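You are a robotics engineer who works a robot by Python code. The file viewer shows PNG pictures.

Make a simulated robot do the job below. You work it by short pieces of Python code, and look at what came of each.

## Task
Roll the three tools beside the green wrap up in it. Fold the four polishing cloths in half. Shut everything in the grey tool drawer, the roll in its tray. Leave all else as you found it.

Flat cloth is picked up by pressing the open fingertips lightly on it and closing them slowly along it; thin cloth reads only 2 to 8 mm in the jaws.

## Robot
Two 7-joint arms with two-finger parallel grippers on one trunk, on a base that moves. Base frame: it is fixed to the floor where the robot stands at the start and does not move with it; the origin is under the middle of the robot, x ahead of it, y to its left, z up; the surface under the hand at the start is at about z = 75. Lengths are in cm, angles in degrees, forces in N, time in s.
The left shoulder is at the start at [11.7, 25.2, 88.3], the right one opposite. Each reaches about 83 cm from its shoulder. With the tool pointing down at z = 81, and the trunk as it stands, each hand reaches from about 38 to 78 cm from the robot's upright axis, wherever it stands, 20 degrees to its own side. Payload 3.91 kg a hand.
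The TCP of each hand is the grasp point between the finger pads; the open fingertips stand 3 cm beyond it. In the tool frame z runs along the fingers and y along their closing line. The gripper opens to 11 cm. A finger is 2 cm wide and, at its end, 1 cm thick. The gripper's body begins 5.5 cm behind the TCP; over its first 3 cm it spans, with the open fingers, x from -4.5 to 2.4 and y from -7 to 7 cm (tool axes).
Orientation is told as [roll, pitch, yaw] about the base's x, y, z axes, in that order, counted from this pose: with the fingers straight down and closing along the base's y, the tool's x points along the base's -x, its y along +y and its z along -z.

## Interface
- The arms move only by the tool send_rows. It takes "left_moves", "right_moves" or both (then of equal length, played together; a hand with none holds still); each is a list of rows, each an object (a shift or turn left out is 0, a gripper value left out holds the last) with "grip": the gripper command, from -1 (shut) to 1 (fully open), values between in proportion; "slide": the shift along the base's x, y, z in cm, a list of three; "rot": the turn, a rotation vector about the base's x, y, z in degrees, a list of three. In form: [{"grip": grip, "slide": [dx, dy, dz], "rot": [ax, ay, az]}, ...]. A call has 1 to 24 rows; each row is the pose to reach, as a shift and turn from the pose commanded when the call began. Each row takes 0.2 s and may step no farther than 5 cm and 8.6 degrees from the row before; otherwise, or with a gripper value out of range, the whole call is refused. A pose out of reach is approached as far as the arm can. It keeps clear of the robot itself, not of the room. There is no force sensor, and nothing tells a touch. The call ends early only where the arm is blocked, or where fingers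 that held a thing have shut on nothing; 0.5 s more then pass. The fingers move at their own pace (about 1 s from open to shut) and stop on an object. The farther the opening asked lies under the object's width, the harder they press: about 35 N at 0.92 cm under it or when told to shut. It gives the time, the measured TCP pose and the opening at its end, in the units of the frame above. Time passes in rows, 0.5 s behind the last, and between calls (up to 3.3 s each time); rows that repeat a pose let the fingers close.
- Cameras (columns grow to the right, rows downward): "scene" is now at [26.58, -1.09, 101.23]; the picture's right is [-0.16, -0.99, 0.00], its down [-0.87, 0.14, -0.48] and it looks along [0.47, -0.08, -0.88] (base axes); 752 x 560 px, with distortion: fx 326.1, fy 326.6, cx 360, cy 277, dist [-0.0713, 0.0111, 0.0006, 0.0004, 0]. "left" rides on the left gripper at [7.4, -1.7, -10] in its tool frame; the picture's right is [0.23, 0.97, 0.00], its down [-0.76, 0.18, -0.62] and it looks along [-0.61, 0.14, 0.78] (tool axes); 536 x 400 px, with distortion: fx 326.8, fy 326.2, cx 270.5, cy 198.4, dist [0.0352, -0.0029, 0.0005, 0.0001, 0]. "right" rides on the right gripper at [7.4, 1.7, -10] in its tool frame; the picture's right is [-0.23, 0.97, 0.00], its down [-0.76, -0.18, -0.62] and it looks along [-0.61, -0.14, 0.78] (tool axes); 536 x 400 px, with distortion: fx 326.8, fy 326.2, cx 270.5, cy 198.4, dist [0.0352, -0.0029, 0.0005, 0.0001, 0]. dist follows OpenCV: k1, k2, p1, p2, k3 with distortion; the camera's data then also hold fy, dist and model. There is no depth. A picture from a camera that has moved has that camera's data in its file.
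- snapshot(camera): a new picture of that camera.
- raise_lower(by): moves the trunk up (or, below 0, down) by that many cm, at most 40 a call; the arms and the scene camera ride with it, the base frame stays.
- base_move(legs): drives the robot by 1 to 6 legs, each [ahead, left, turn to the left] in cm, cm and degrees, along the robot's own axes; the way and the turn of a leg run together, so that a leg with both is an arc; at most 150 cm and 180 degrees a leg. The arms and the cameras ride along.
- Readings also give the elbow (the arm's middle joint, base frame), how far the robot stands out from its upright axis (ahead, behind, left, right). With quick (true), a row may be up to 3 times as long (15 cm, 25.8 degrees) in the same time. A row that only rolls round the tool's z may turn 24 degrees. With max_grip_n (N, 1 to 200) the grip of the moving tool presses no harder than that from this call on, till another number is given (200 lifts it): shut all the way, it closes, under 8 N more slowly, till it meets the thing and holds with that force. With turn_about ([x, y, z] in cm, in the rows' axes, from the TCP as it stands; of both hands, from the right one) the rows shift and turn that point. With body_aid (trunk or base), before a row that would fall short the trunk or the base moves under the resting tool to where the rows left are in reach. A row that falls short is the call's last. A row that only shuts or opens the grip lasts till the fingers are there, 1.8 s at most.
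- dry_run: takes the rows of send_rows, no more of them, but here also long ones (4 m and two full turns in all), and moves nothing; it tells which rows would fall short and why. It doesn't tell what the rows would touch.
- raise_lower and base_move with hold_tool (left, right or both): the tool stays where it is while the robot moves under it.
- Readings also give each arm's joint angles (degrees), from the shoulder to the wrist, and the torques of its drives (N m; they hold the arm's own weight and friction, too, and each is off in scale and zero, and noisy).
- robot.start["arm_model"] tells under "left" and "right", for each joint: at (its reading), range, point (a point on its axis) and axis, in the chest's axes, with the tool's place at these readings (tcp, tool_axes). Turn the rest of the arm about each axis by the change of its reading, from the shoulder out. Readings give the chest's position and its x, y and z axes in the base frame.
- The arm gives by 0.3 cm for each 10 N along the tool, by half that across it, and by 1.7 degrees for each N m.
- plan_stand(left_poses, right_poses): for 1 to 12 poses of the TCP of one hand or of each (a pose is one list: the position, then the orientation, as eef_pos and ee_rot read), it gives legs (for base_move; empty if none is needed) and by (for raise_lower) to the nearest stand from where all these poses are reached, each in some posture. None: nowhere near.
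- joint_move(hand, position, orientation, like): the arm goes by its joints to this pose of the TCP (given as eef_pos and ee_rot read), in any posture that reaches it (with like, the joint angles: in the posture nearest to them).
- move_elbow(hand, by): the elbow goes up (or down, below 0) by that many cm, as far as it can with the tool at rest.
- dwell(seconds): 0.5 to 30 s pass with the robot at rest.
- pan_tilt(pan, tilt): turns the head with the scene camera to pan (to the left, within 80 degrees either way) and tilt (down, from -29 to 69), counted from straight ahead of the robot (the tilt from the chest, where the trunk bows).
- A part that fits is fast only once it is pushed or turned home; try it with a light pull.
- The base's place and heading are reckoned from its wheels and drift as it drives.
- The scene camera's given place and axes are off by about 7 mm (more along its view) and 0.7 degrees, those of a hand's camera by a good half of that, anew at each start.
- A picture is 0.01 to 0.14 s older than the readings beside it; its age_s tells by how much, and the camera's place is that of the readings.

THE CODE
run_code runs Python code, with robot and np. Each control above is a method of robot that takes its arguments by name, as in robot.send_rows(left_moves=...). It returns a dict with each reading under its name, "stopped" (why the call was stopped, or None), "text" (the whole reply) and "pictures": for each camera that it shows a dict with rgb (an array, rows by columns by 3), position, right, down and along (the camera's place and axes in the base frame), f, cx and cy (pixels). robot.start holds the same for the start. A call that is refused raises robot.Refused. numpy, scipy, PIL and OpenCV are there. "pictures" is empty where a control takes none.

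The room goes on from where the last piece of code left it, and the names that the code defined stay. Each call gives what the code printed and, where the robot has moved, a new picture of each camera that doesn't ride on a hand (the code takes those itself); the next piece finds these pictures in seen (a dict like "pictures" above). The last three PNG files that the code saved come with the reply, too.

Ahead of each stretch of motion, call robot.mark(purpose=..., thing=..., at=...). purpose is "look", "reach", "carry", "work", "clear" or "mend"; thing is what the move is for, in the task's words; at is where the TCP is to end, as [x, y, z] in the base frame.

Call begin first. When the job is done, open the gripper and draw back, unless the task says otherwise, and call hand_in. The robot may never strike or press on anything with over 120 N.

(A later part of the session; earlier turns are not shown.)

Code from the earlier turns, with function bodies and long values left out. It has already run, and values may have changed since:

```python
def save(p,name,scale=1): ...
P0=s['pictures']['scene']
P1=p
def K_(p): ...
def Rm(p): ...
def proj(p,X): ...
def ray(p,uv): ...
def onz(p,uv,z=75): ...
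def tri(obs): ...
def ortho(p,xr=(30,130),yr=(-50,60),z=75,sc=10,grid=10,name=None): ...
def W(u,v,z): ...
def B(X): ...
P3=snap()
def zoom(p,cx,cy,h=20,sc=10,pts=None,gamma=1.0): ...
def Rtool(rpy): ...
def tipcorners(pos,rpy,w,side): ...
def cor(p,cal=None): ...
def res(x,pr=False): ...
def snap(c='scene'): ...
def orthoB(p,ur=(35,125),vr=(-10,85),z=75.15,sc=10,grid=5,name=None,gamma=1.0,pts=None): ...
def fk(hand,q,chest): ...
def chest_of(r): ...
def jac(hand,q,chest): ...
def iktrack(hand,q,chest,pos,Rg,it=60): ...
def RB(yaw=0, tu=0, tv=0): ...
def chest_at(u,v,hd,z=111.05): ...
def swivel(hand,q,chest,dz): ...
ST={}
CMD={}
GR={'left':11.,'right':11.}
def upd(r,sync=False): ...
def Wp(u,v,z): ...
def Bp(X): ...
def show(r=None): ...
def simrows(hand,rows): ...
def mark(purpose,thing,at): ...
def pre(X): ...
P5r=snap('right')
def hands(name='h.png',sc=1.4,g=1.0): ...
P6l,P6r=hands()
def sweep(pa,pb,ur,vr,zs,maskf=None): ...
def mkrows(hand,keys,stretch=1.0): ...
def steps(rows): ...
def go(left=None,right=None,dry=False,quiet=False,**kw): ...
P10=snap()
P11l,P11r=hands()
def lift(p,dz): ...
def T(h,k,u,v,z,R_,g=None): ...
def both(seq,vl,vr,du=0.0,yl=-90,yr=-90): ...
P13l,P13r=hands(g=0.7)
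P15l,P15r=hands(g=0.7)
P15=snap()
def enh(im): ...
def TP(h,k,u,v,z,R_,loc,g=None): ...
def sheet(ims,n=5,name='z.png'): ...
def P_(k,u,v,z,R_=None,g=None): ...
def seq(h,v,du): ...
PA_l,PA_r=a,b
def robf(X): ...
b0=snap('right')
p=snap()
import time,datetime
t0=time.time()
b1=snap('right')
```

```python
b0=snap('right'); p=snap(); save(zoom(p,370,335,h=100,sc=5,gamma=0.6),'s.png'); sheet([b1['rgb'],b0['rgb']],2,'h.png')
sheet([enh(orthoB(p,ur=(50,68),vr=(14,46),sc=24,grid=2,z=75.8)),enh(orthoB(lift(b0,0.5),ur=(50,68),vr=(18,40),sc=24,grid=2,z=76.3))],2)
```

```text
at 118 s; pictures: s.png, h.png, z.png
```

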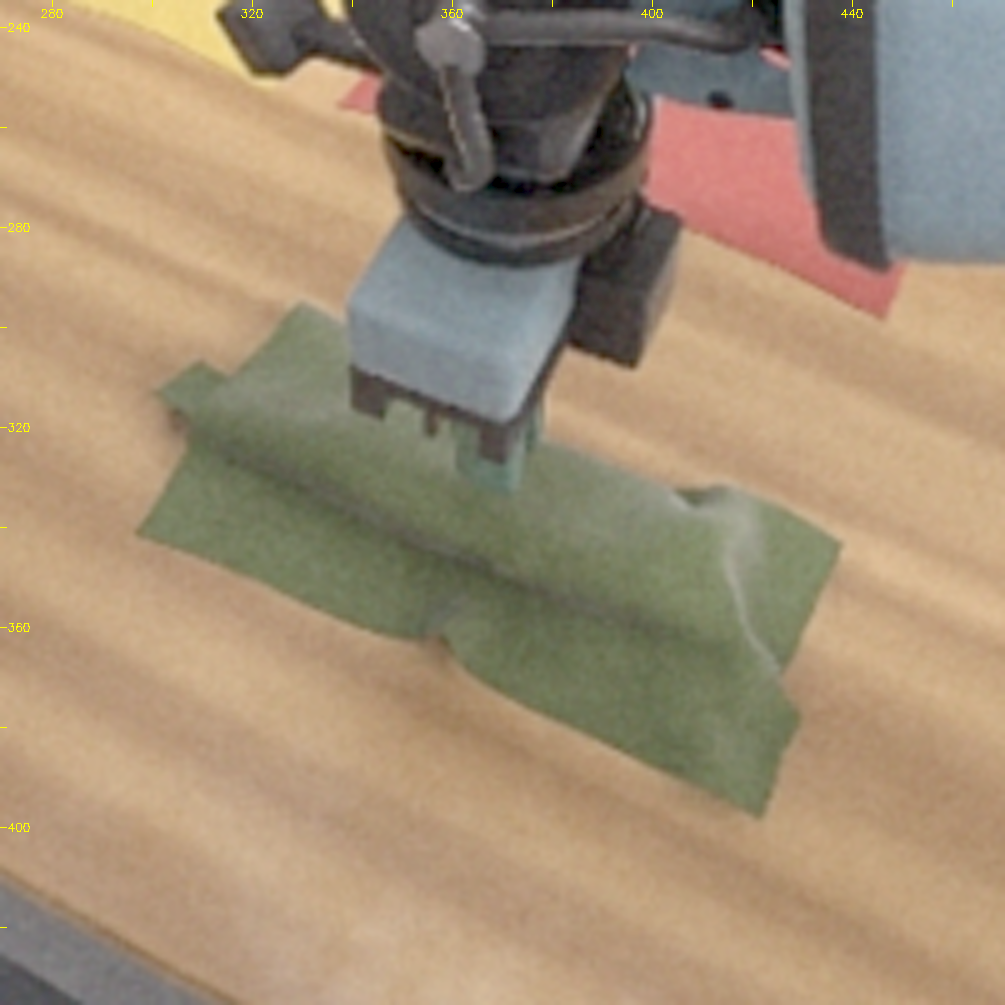

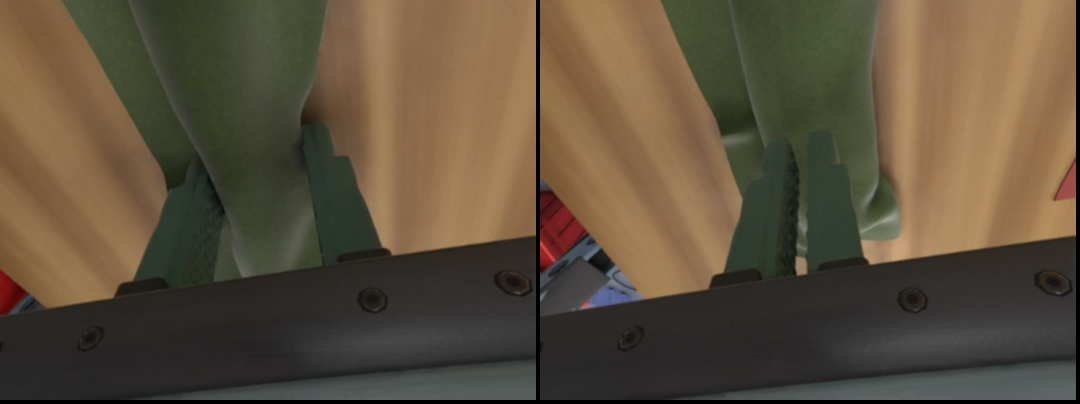

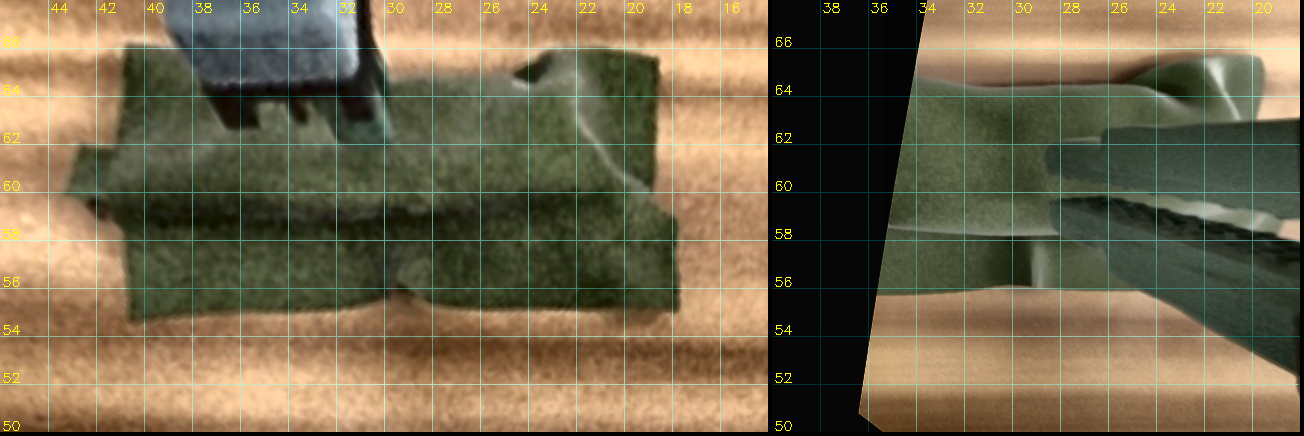

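```python
mark("mend","the roll",Wp(61.1,31,78))
GR['right']=2.0
go(right=[P_(4,61.2,30.6,81.8,RB(-90),8.0),P_(9,61.1,31,78.0)],quiet=True)
go(right=[(1,None,None,0),(3,None,None,None)],max_grip_n=18)
b1=snap('right')
mark("carry","the roll",Wp(57,6.5,78.4))
go(right=[T('right',7,60.5,29,81.5,RB(-85))])
b0=snap('right'); p=snap(); save(zoom(p,370,325,h=100,sc=5,gamma=0.6),'s.png'); sheet([b1['rgb'],b0['rgb']],2,'h.png')
```

```text
l tcp [62.   56.01 87.03] d [-0.02  0.    0.  ] rot err 0.0 w 4.31 elb [ 32.5  63.2 111.6] q [ 124   39 -105   78   96  -79  -71] tq [19.74 -0.23  8.46  0.71  0.02 -0.09  0.1 ]
r tcp [61.08 31.04 78.07] d [-0.02  0.04  0.07] rot err 0.3 w 2.49 elb [ 59.5   1.3 105.7] q [ 113    2 -105   74  -93   74    3] tq [15.4  -1.3  10.19  1.65  0.15 -0.01  0.19]
t 122.9 stopped None chest [22.23, 3.69, 111.24]
l tcp [62.02 56.   87.03] d [0. 0. 0.] rot err 0.0 w 4.31 elb [ 32.5  63.2 111.6] q [ 124   39 -105   78   96  -79  -71] tq [19.58 -0.34  8.6   0.79  0.01 -0.11  0.1 ]
r tcp [60.52 29.06 84.07] d [0.02 0.06 0.04] rot err 0.4 w 2.44 elb [ 60.7  -1.3 109.2] q [ 119    7 -101   84  -90   78    2] tq [16.46 -1.51 11.79  0.72  0.23  0.06  0.14]
t 125.1 stopped None chest [22.25, 3.68, 111.24]
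at 125 s; pictures: scene, s.png, h.png
```

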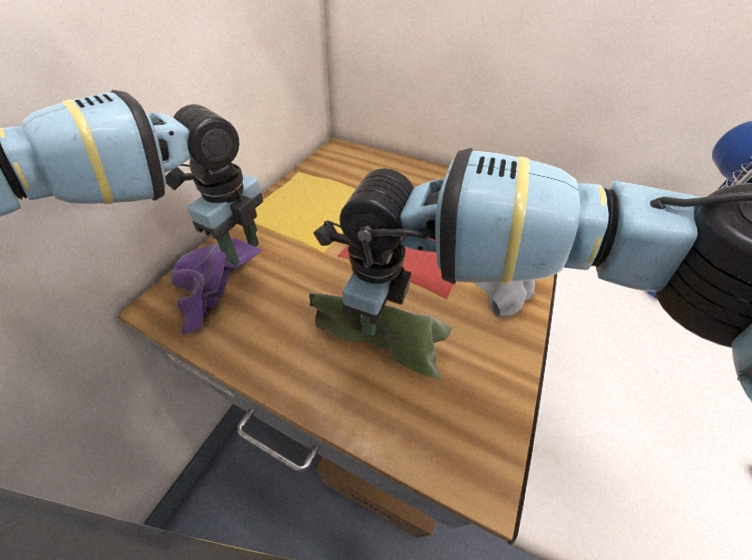

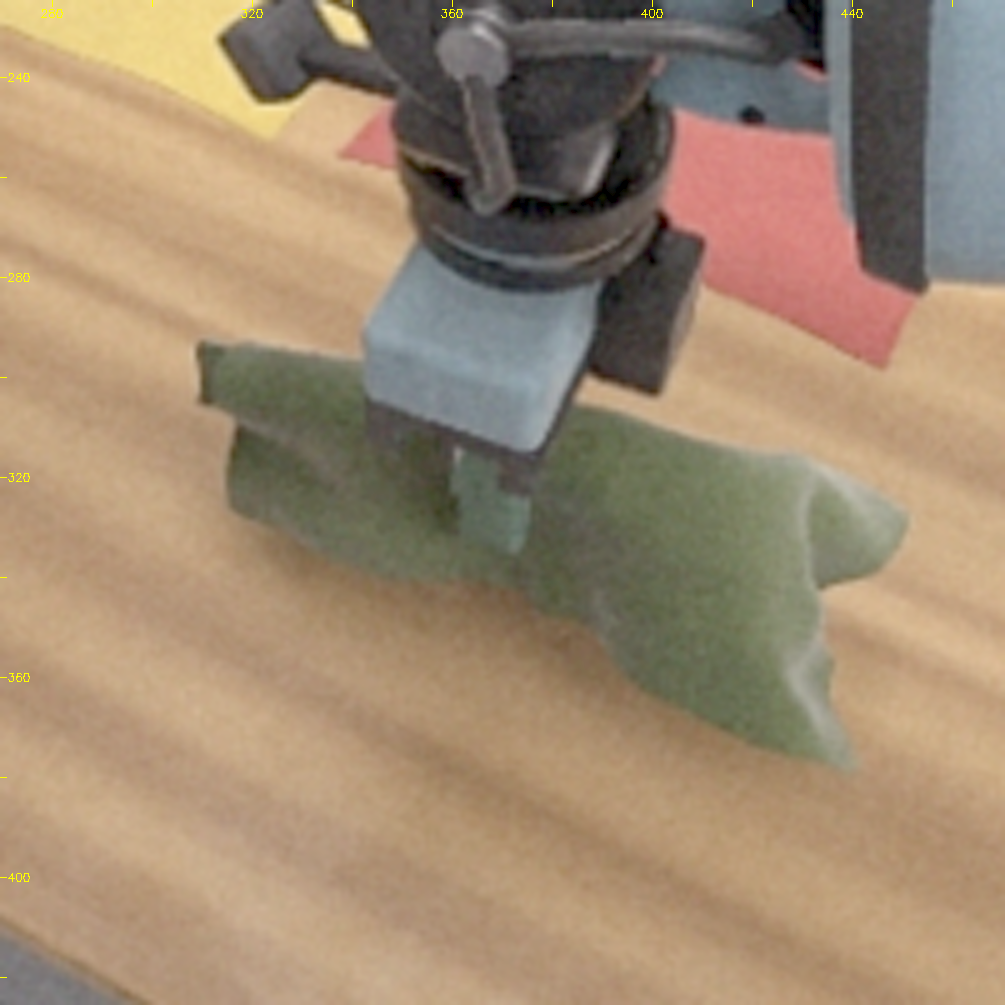

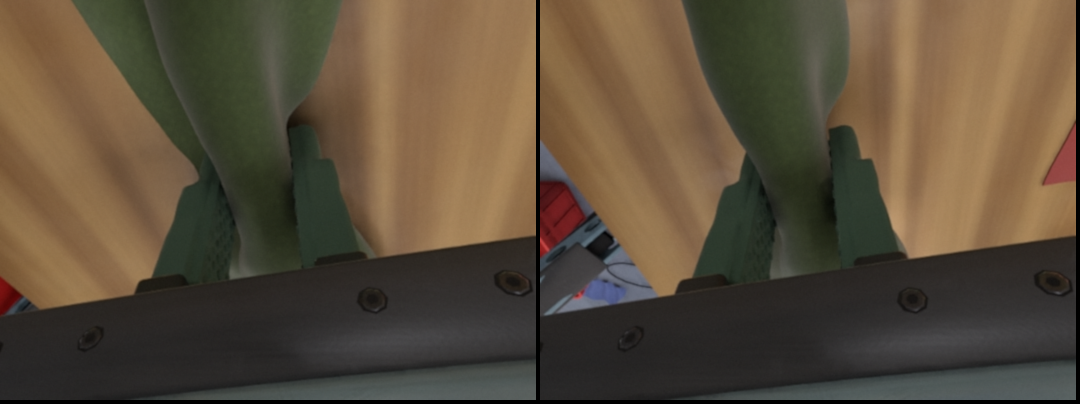

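```python
go(right=[T('right',14,57.5,14,81.0,RB(0))])
b0=snap('right'); p=snap(); q=proj(p,Wp(56,14,81))[0]; save(zoom(p,*q,h=110,sc=5,gamma=0.6),'s.png'); save(b0,'h.png',1.6)
```

```text
l tcp [62.01 56.01 87.04] d [-0.    0.01  0.01] rot err 0.0 w 4.31 elb [ 32.5  63.2 111.6] q [ 124   39 -105   78   96  -79  -71] tq [18.97 -0.29  8.42  0.98  0.07 -0.09  0.09]
r tcp [57.51 13.98 83.55] d [ 0.01 -0.02  0.02] rot err 0.2 w 2.44 elb [ 62.  -15.5 110.7] q [ 122   31 -107  116  -95   75  -75] tq [14.04 -1.25 11.56  1.37  0.26  0.07  0.26]
t 128.5 stopped None chest [22.26, 3.67, 111.19]
at 129 s; pictures: scene, s.png, h.png
```

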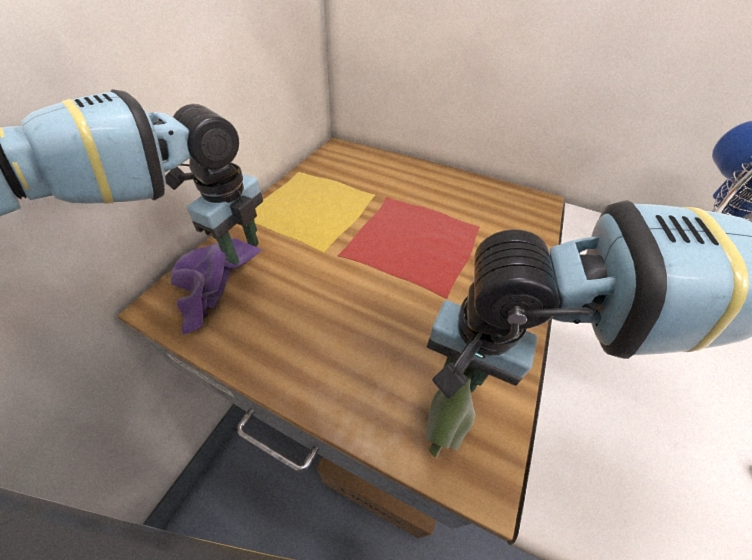

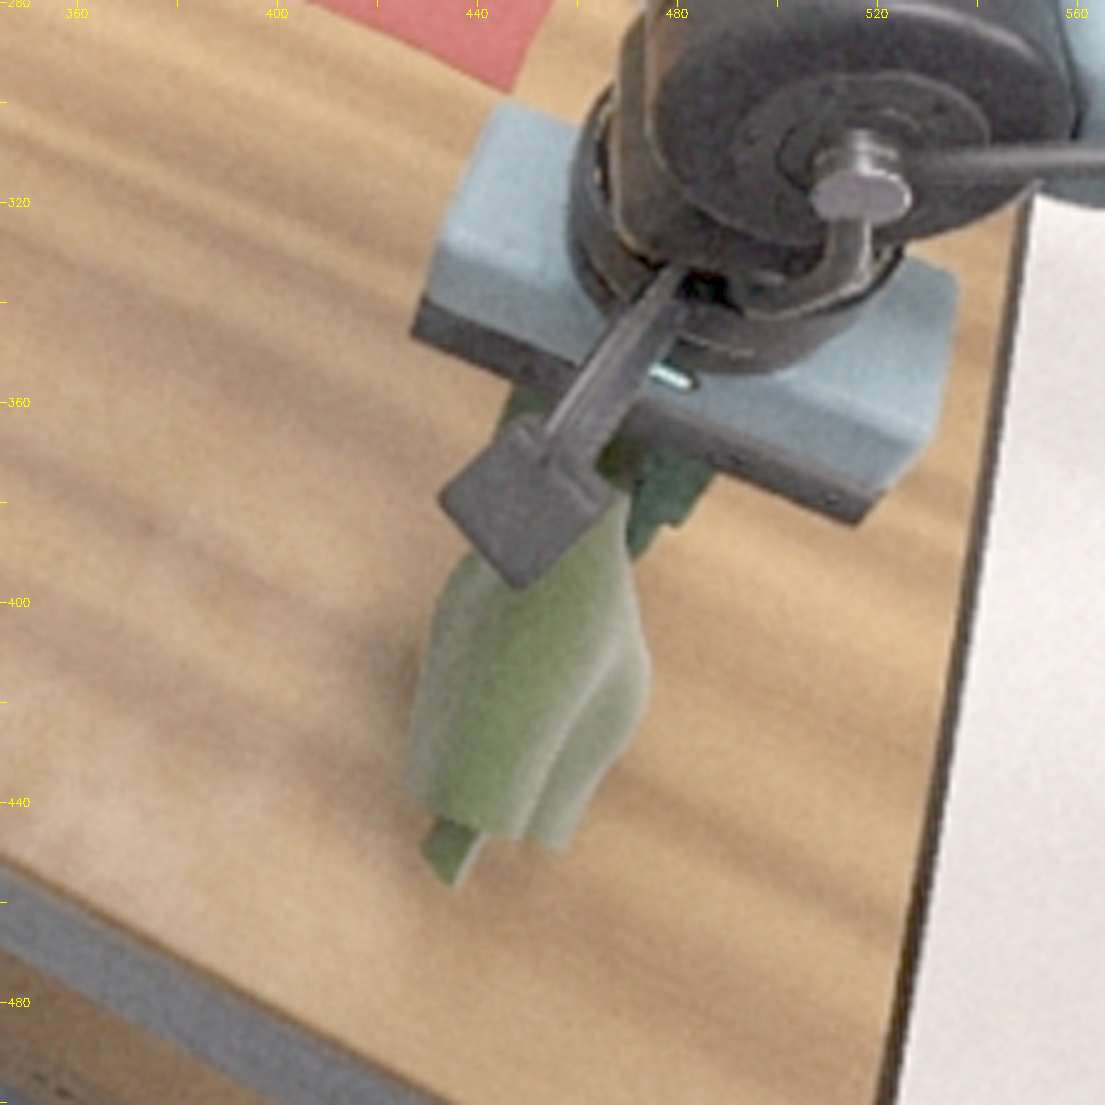

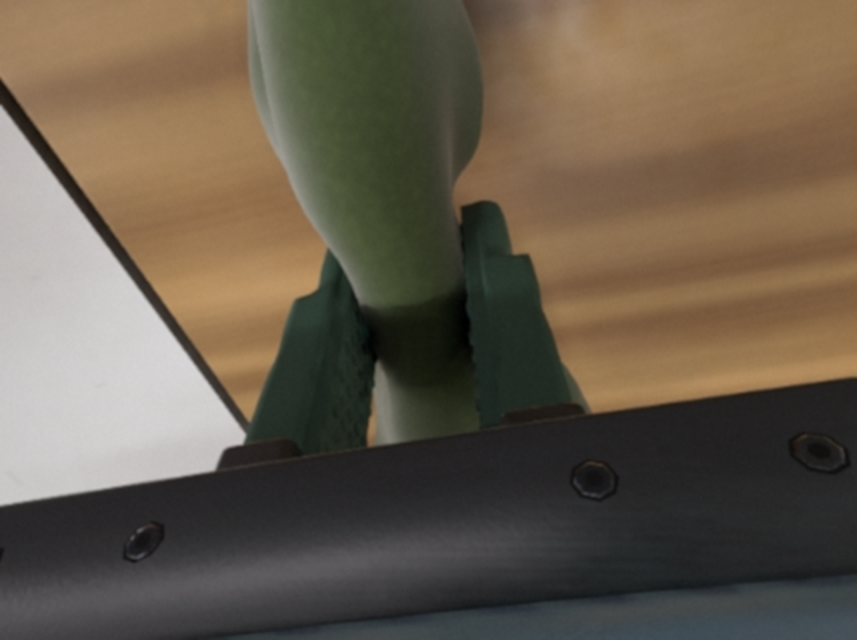

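```python
R3=RB(0,-32,0); lc=(0,1.22+0.85,3.0)
Rk=[T('right',4,57.5,13,78.0,RB(0,-4,0)),TP('right',9,57.5,10.8,76.3,RB(0,-16,0),lc),TP('right',14,57.5,9.2,75.45,R3,lc)]
go(right=Rk,dry=True)
```

```text
right sim: rows 14 step 1.0 cm 3.7 deg err 0.0 max elbow v -7.9 min z 109 limit margin 21 end q [ 120.   18. -118.  103.  -88.   94.  -76.]
dry: every row is in reach
at 129 s; pictures: scene
```

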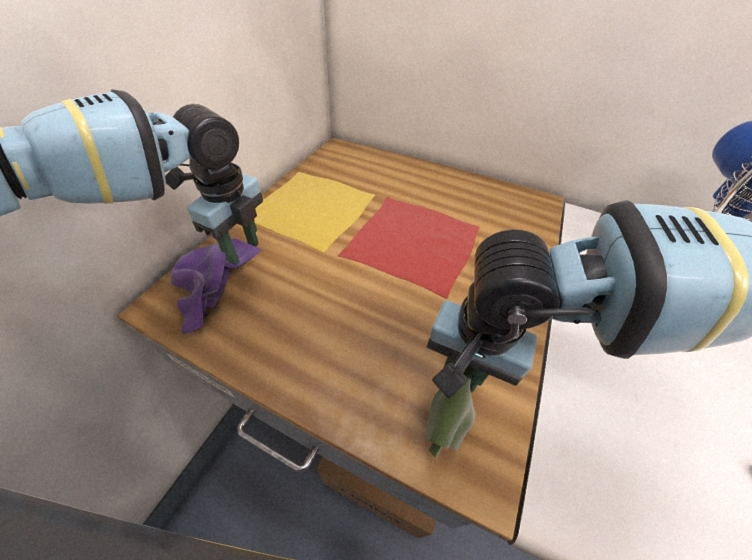

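```python
R3=RB(0,-42,0)
Rk=[T('right',4,57.5,13,77.6,RB(0,-2,0)),TP('right',9,57.5,10.6,76.1,RB(0,-14,0),lc),TP('right',16,57.5,9.0,75.5,R3,lc)]
go(right=Rk)
b1=snap('right'); p1=snap()
mark("clear","the roll",Wp(57.5,13,83))
go(right=[TP('right',5,57.5,9.4,75.55,R3,(0,2.5+0.85,3.0),5.0)],quiet=True)
b0=snap('right'); p=snap(); q=proj(p,Wp(56,8,76))[0]; sheet([zoom(p1,*q,h=90,sc=4,gamma=0.6),zoom(p,*q,h=90,sc=4,gamma=0.6)],2,'s.png'); sheet([b1['rgb'],b0['rgb']],2,'h.png')
```

```text
l tcp [62.02 56.02 87.02] d [ 0.01  0.01 -0.01] rot err 0.0 w 4.31 elb [ 32.5  63.2 111.7] q [ 124   39 -105   78   96  -79  -71] tq [19.86  0.16  8.69  0.76  0.01 -0.07  0.08]
r tcp [57.56  9.52 78.63] d [ 0.06  0.05 -0.01] rot err 0.2 w 2.44 elb [ 61.5  -4.4 108. ] q [ 118   12 -119   96  -85  102  -77] tq [15.61 -1.44  9.81  1.67  0.43  0.84  0.16]
t 132.1 stopped None chest [22.24, 3.71, 111.3]
at 134 s; pictures: scene, s.png, h.png
```

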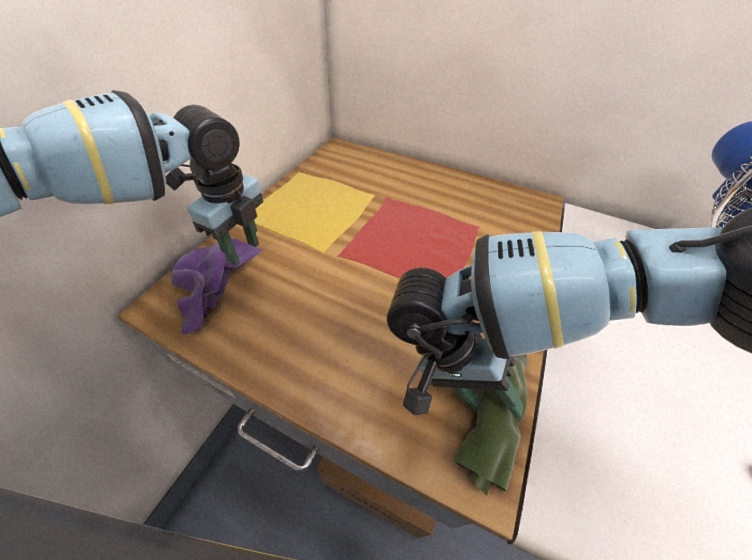

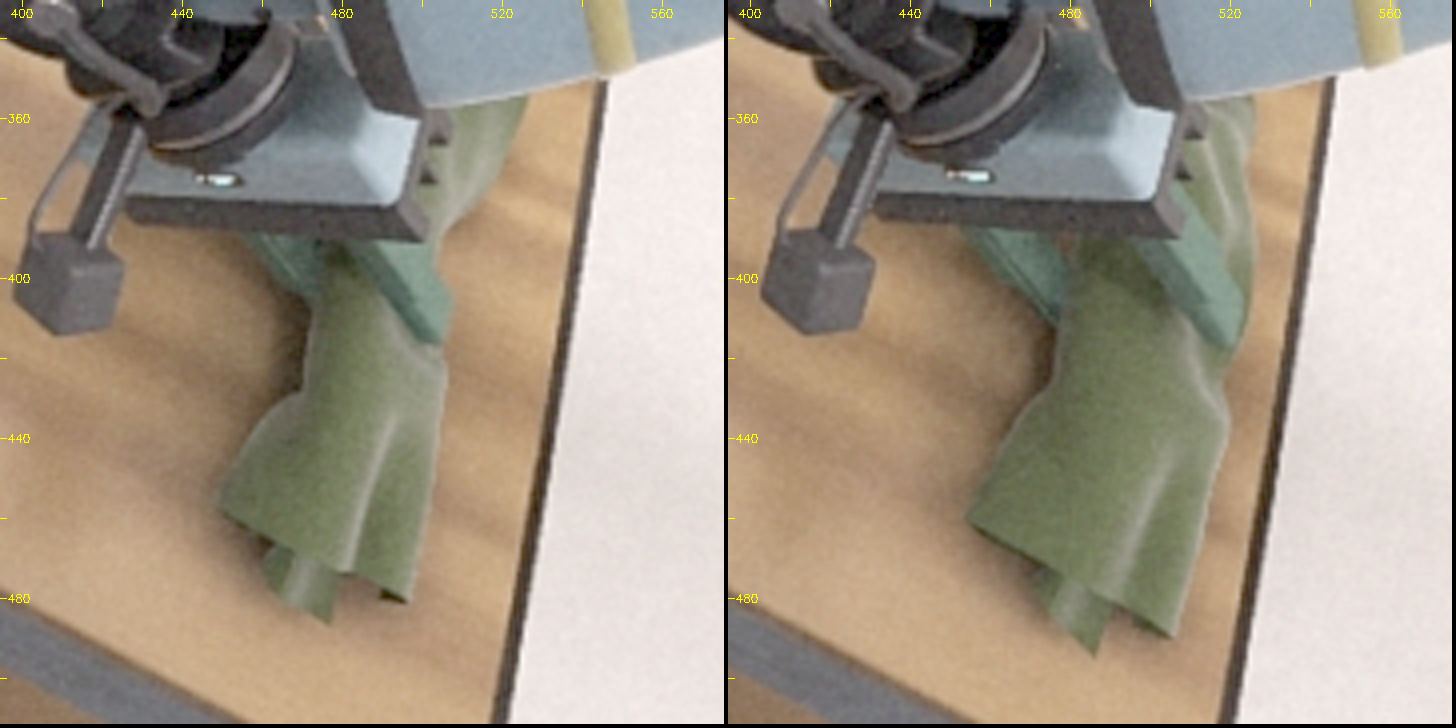

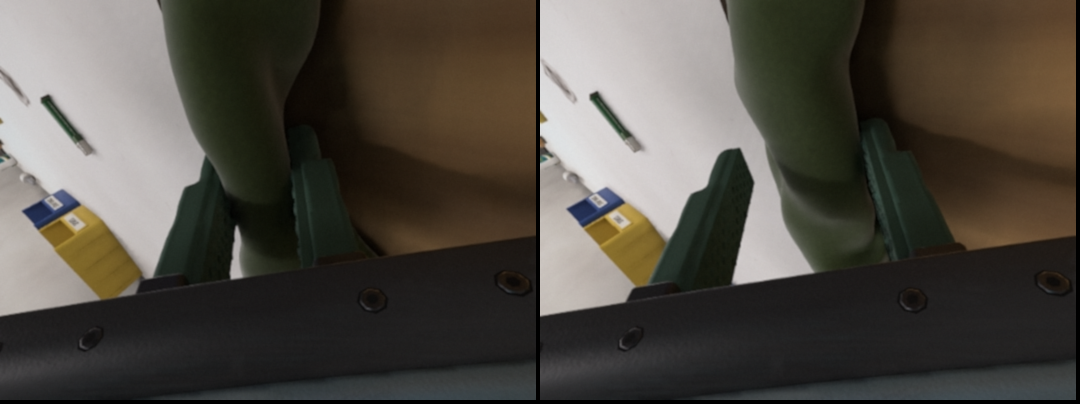

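```python
p0,R0_=CMD['right']
go(right=[(4,p0-4*R0_[:,2]+[0,0,0.3],None,None),P_(12,60,17,88,RB(-20,-5,0),4.3)])
PRoll=snap(); q=proj(PRoll,Wp(56,8,76))[0]; save(zoom(PRoll,*q,h=110,sc=4,gamma=0.6),'s.png')
sheet([orthoB(x_,ur=(-110,50),vr=(-80,90),z=0,sc=3,grid=20) for x_ in (P3,P11l,PA_l,P13l,P15l,P15r)],3)
```

```text
l tcp [62.01 56.01 87.03] d [-0.    0.01  0.  ] rot err 0.0 w 4.31 elb [ 32.5  63.2 111.7] q [ 124   39 -105   78   96  -79  -71] tq [19.72  0.01  8.68  1.29  0.   -0.15  0.07]
r tcp [60.   17.08 88.05] d [0.   0.08 0.05] rot err 0.2 w 4.45 elb [ 62.  -11.  114.6] q [ 129   24 -107  106  -84   80  -61] tq [15.58 -0.65 11.67  0.88  0.29  0.19  0.2 ]
t 136.4 stopped None chest [22.23, 3.7, 111.31]
at 136 s; pictures: scene, s.png, z.png
```

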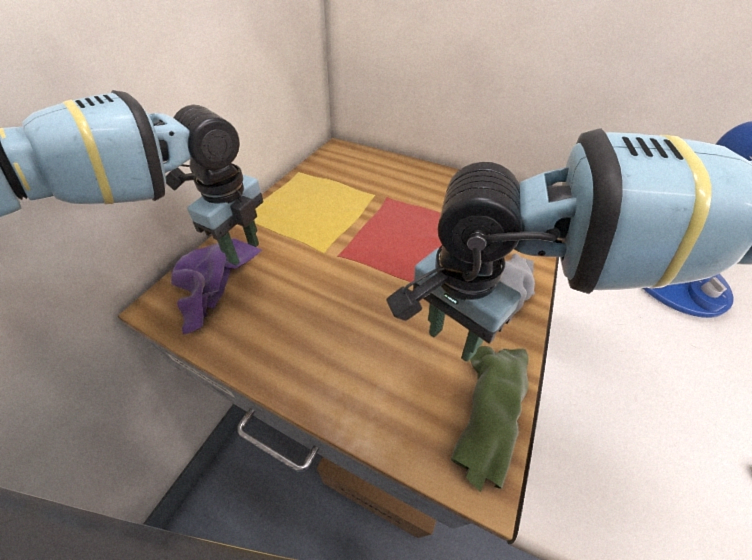

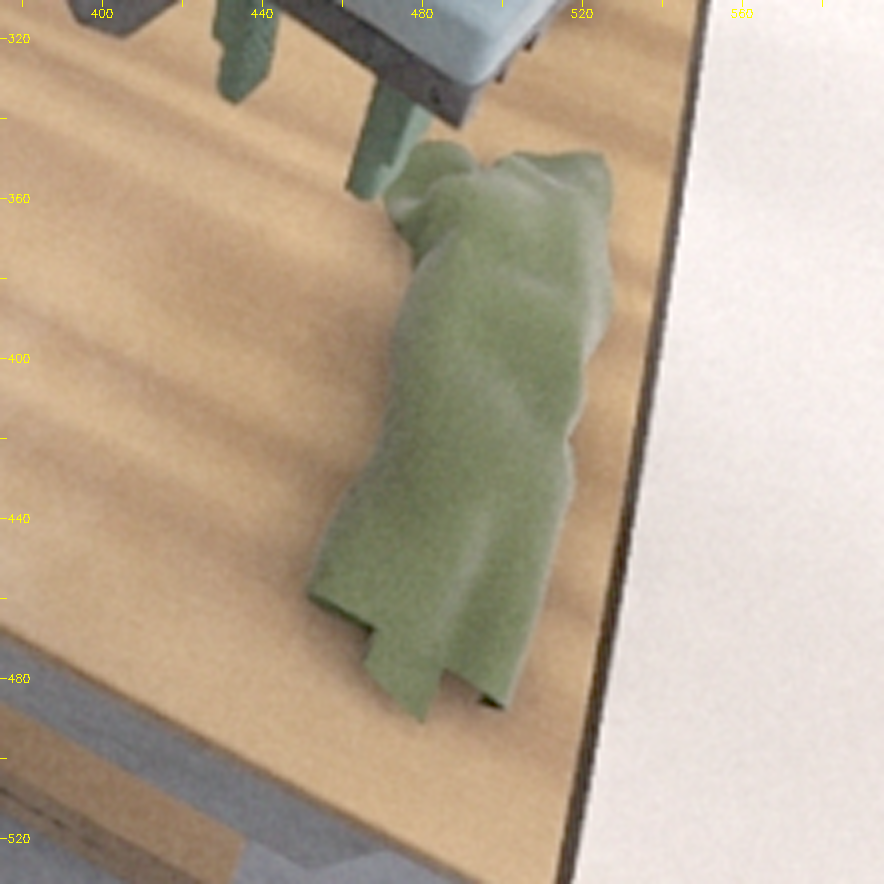

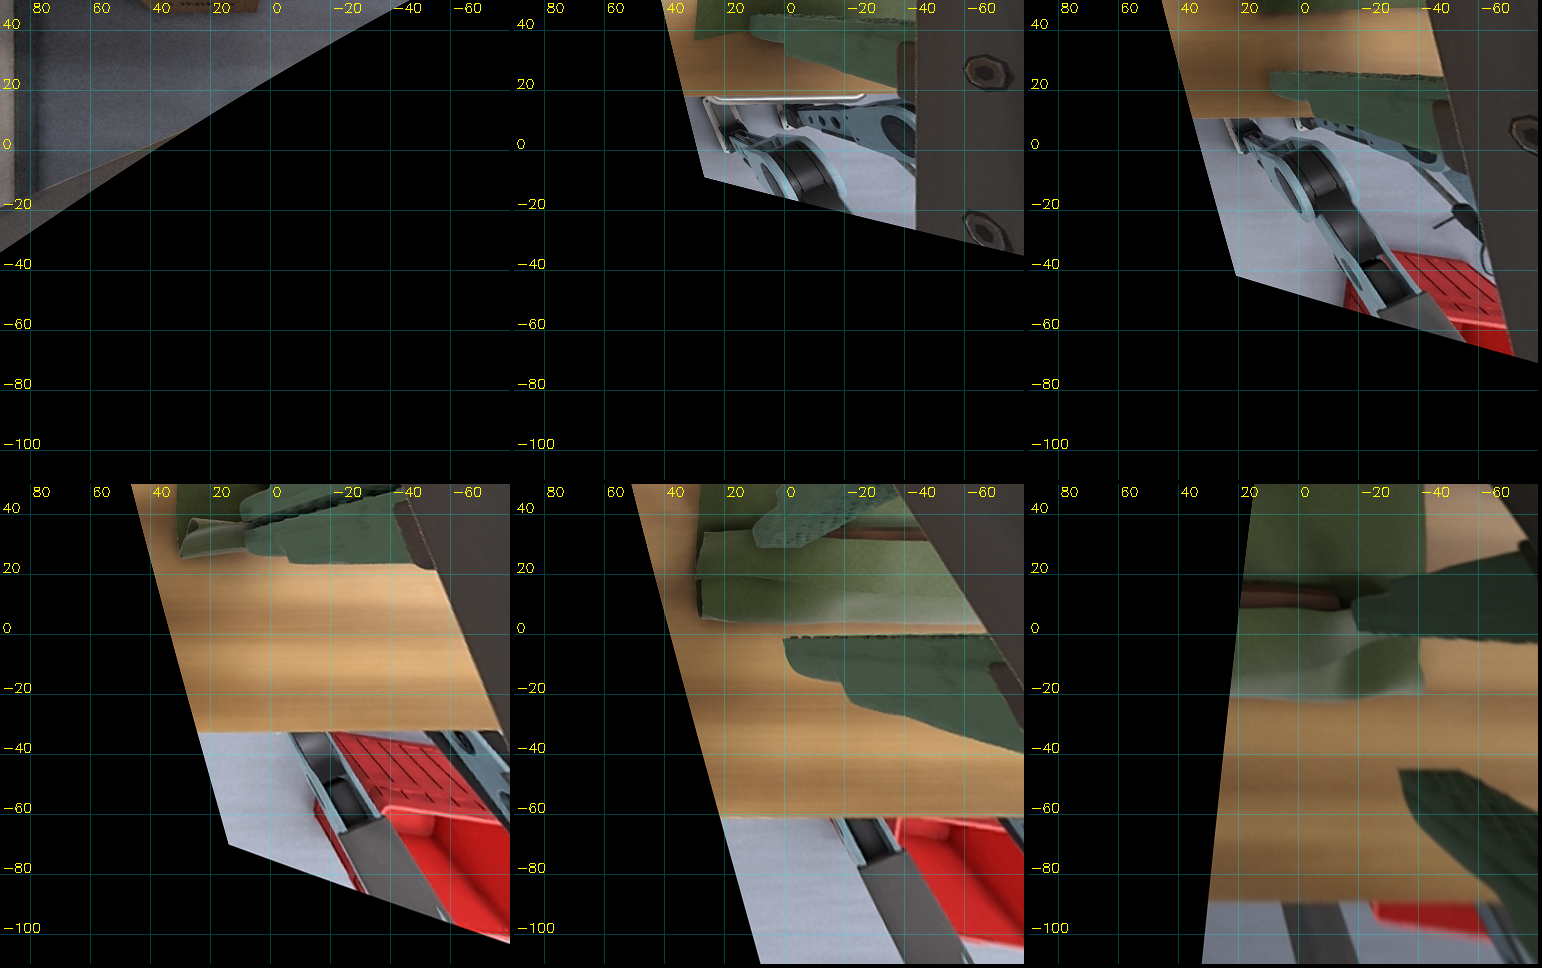

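```python
ims=[]
for p_ in (P10,p1):
    q=proj(p_,Wp(86,10,76))[0]; ims.append(enh(zoom(p_,*q,h=42,sc=8)))
sheet(ims+[P5r['rgb'],P6r['rgb']],2,'a.png')
ims=[]
for p_ in (P15,cor(P0),cor(P1),cor(P3)):
    q=proj(p_,Wp(59,66,76))[0]; ims.append(enh(zoom(p_,*q,h=62,sc=6)))
sheet(ims,2,'b.png')
```

```text
at 136 s; pictures: a.png, b.png
```

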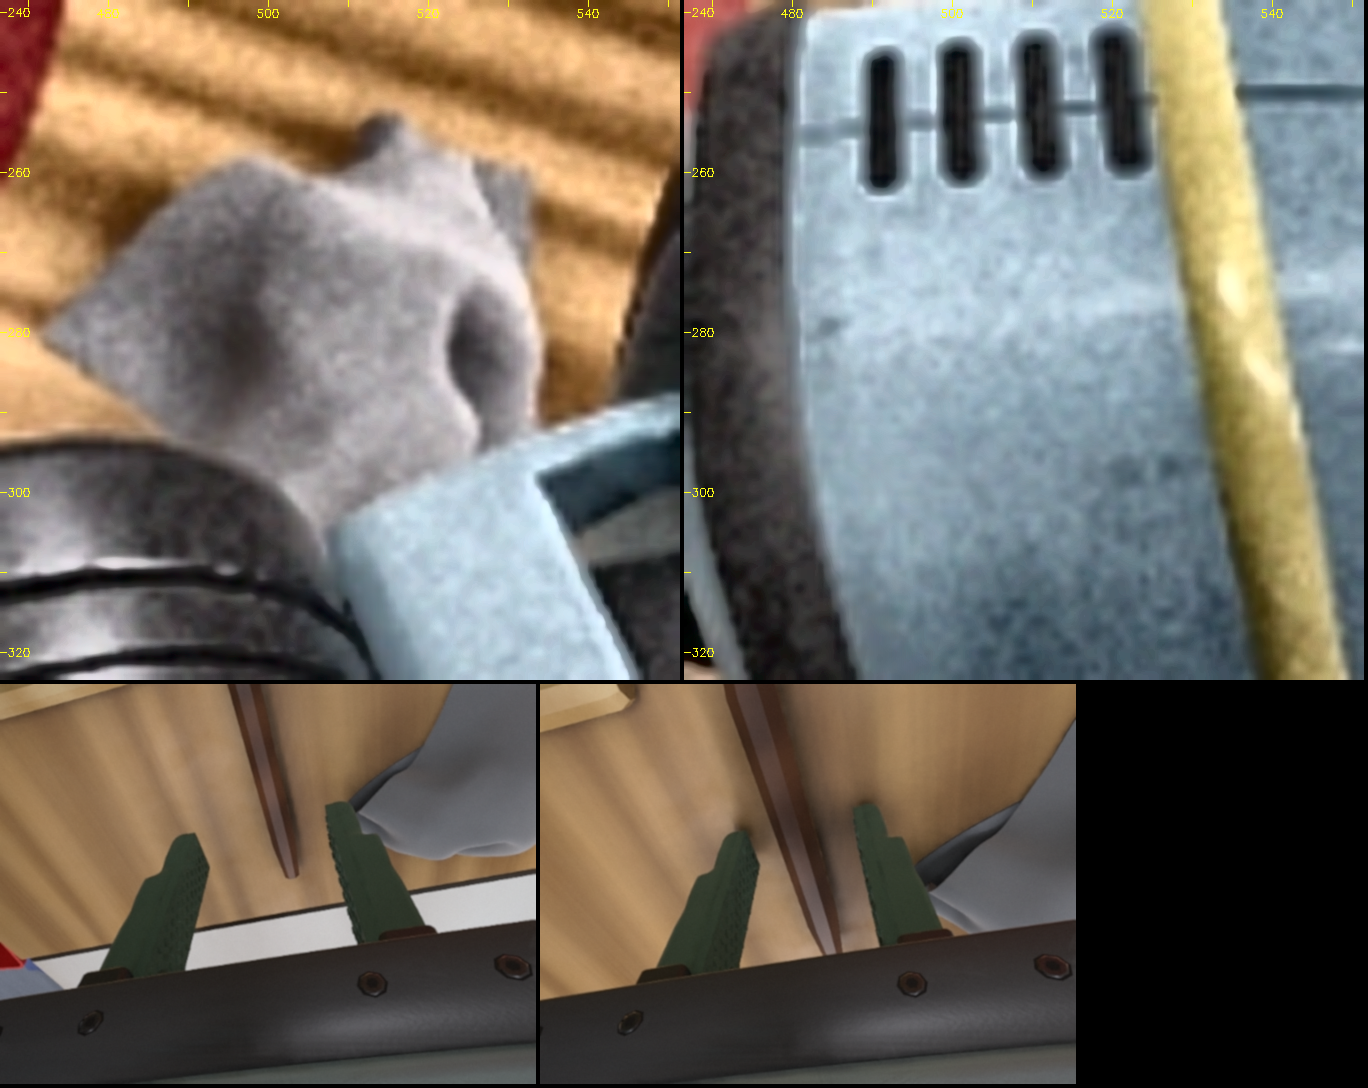

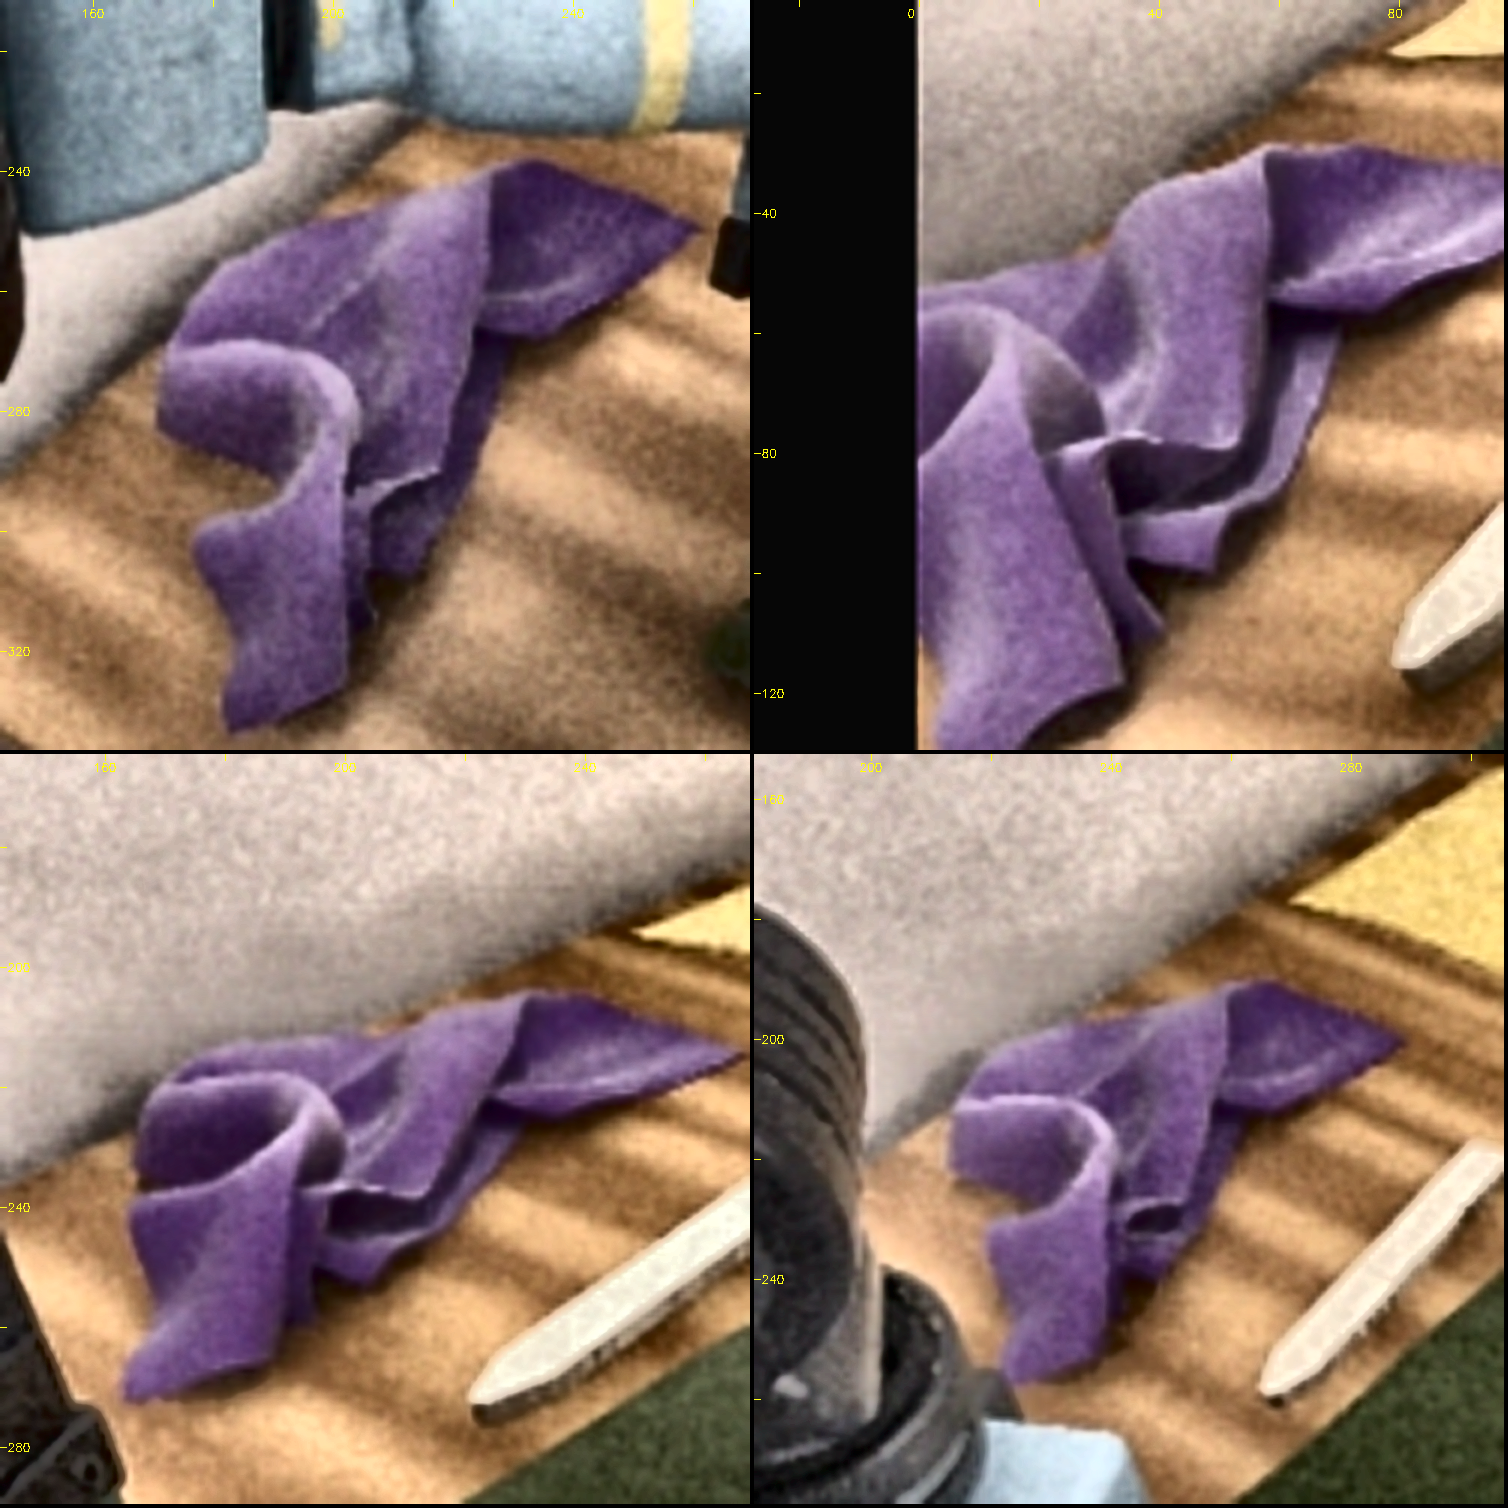

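```python
print(Bp(onz(P10,[(471,280)],75.3)),Bp(onz(P10,[(471,280)],76.5)))
mark("reach","the corner of the grey cloth",Wp(83,14.5,78.5))
go(right=[P_(10,83,14,90,RB(0),4.5)])
G1=snap('right'); p=snap(); save(enh(G1['rgb']),'h.png',1.8)
sheet([enh(orthoB(lift(G1,0.5),ur=(72,100),vr=(0,26),sc=24,grid=2,z=75.5)),enh(orthoB(P10,ur=(72,100),vr=(0,26),sc=24,grid=2,z=75.5))],2)
```

```text
[[83.17 17.13 75.3 ]] [[81.98 17.14 76.5 ]]
l tcp [62.02 56.   87.04] d [0.   0.   0.01] rot err 0.0 w 4.31 elb [ 32.5  63.2 111.7] q [ 124   39 -105   78   96  -79  -71] tq [19.74 -0.44  8.56  0.98  0.03 -0.09  0.12]
r tcp [82.95 14.01 89.97] d [-0.05  0.01 -0.03] rot err 0.2 w 4.45 elb [ 62.2  -8.7 111.9] q [ 123   20 -102   54  -81   84 -127] tq [19.26 -1.37  8.98  0.53  0.17 -0.06  0.19]
t 138.8 stopped None chest [22.22, 3.69, 111.34]
at 139 s; pictures: scene, h.png, z.png
```

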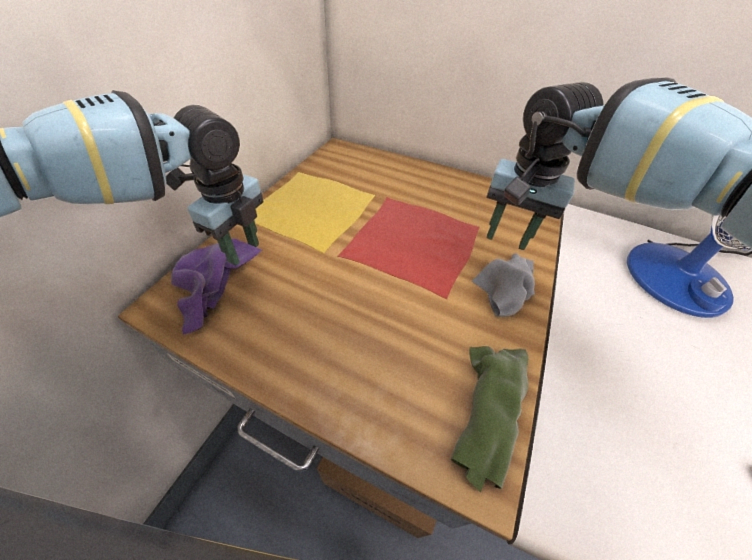

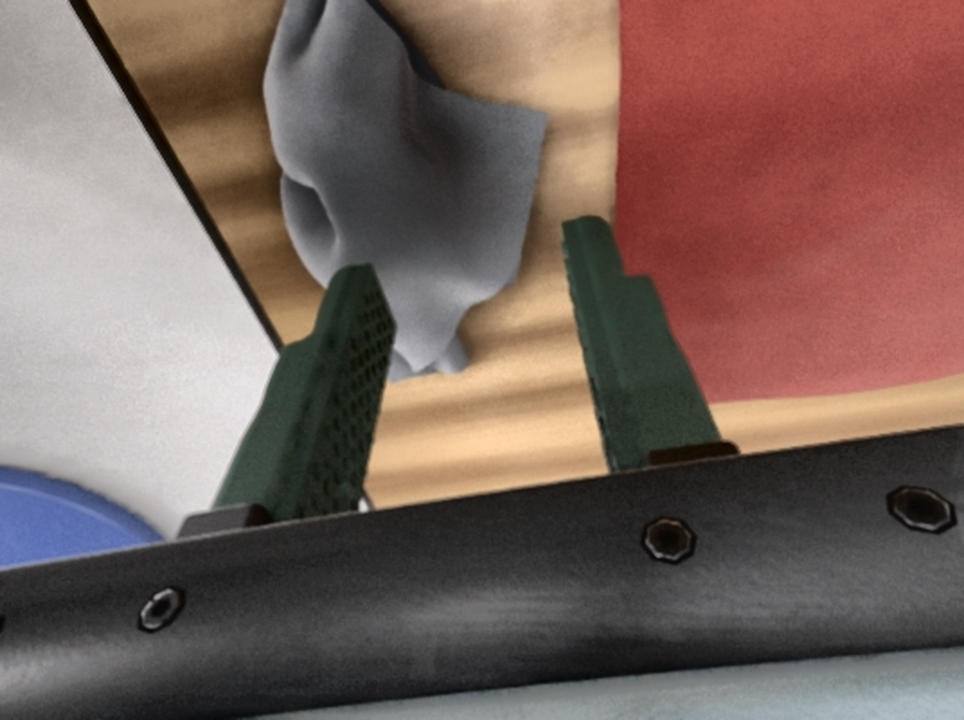

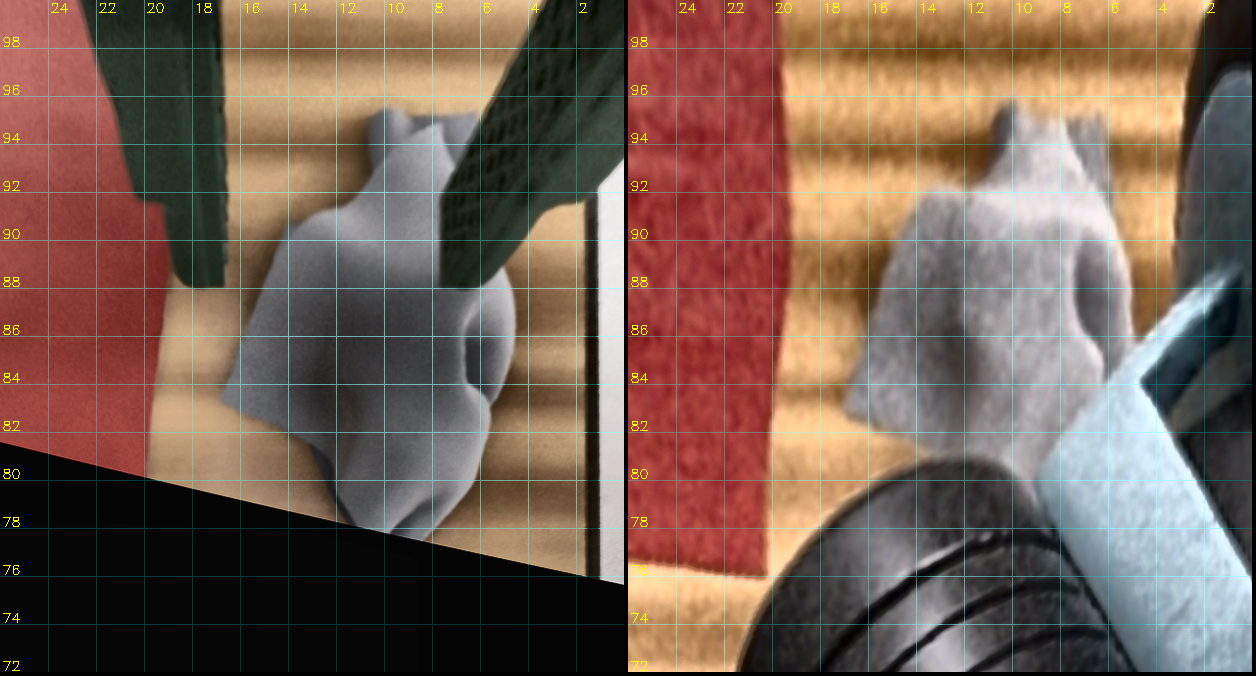

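```python
go(right=[P_(9,84.3,14.2,81,RB(-68),4.1),P_(13,84.3,14.2,77.25)],max_grip_n=25)
b=snap('right'); save(enh(b['rgb']),'h.png',1.8)
```

```text
l tcp [61.99 56.   87.05] d [-0.03 -0.    0.02] rot err 0.0 w 4.31 elb [ 32.5  63.2 111.6] q [ 124   39 -105   78   96  -79  -71] tq [19.14 -0.16  8.9   0.67  0.05 -0.11  0.15]
r tcp [84.37 14.2  77.56] d [0.07 0.   0.31] rot err 0.3 w 4.17 elb [ 61.   -4.1 104.9] q [ 112   11 -107   37  -80   73  -68] tq [16.13 -1.57  5.79 -0.04  0.2  -0.25  0.17]
t 142.5 stopped None chest [22.19, 3.68, 111.21]
at 143 s; pictures: scene, h.png
```

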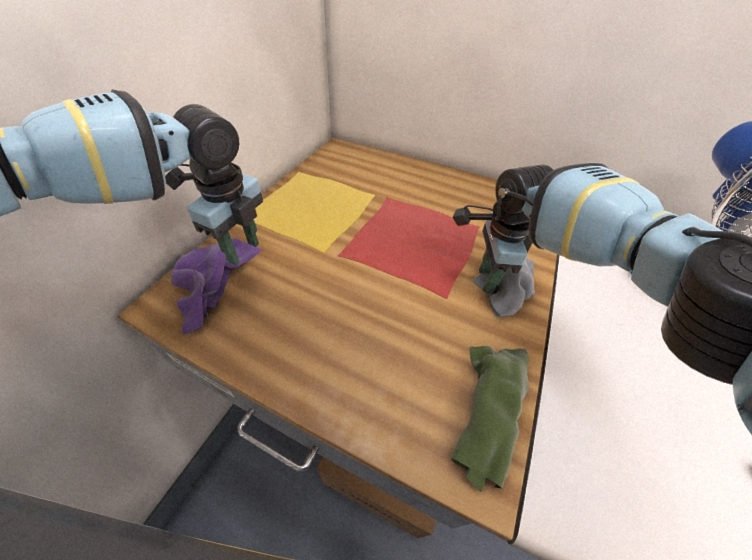

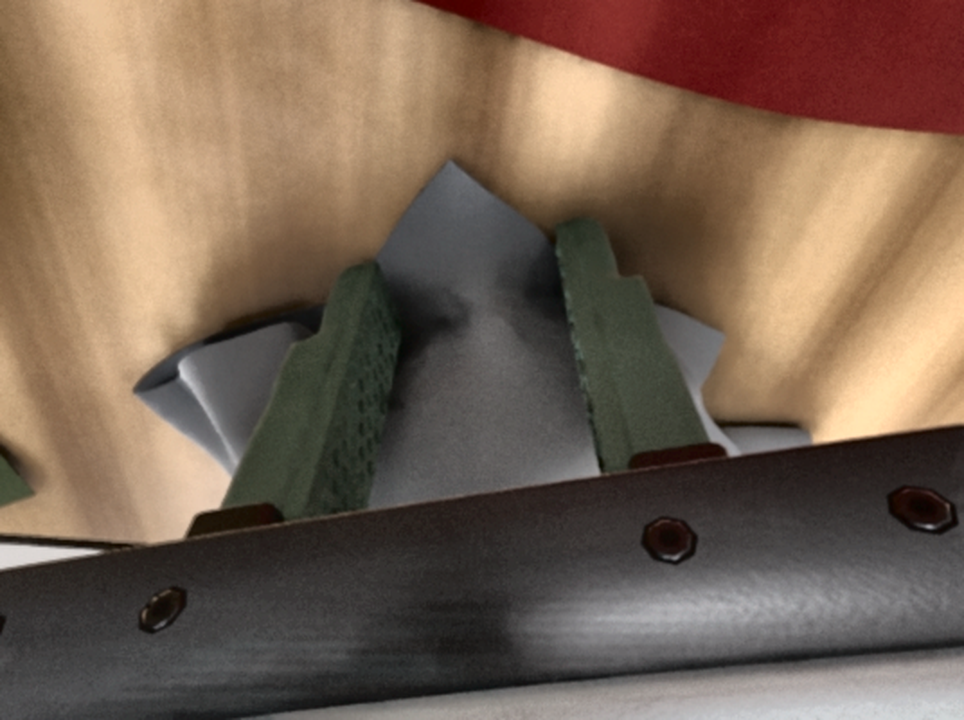

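```python
mark("work","the corner of the grey cloth",Wp(64,22,113))
go(right=[P_(1,84.3,14.2,77.15,None,3.7),P_(6,84.3,14.2,77.2,None,1.4),P_(8,84.3,14.2,77.25,None,0),(10,None,None,None)],quiet=True); print(ST['right_width'])
Rk=[T('right',5,83,13.5,83,RB(-70,5)),T('right',12,79,13,99,RB(-75,25)),T('right',17,73,16,110,RB(-80,42)),T('right',24,64,24,111,RB(-80,48))]
go(right=Rk,dry=True)
```

```text
0.34
right sim: rows 24 step 3.0 cm 4.2 deg err 0.0 max elbow v -5.4 min z 106 limit margin 32 end q [138.  42. -87. 108. -68.  52. -15.]
dry: every row is in reach
at 146 s; pictures: scene
```

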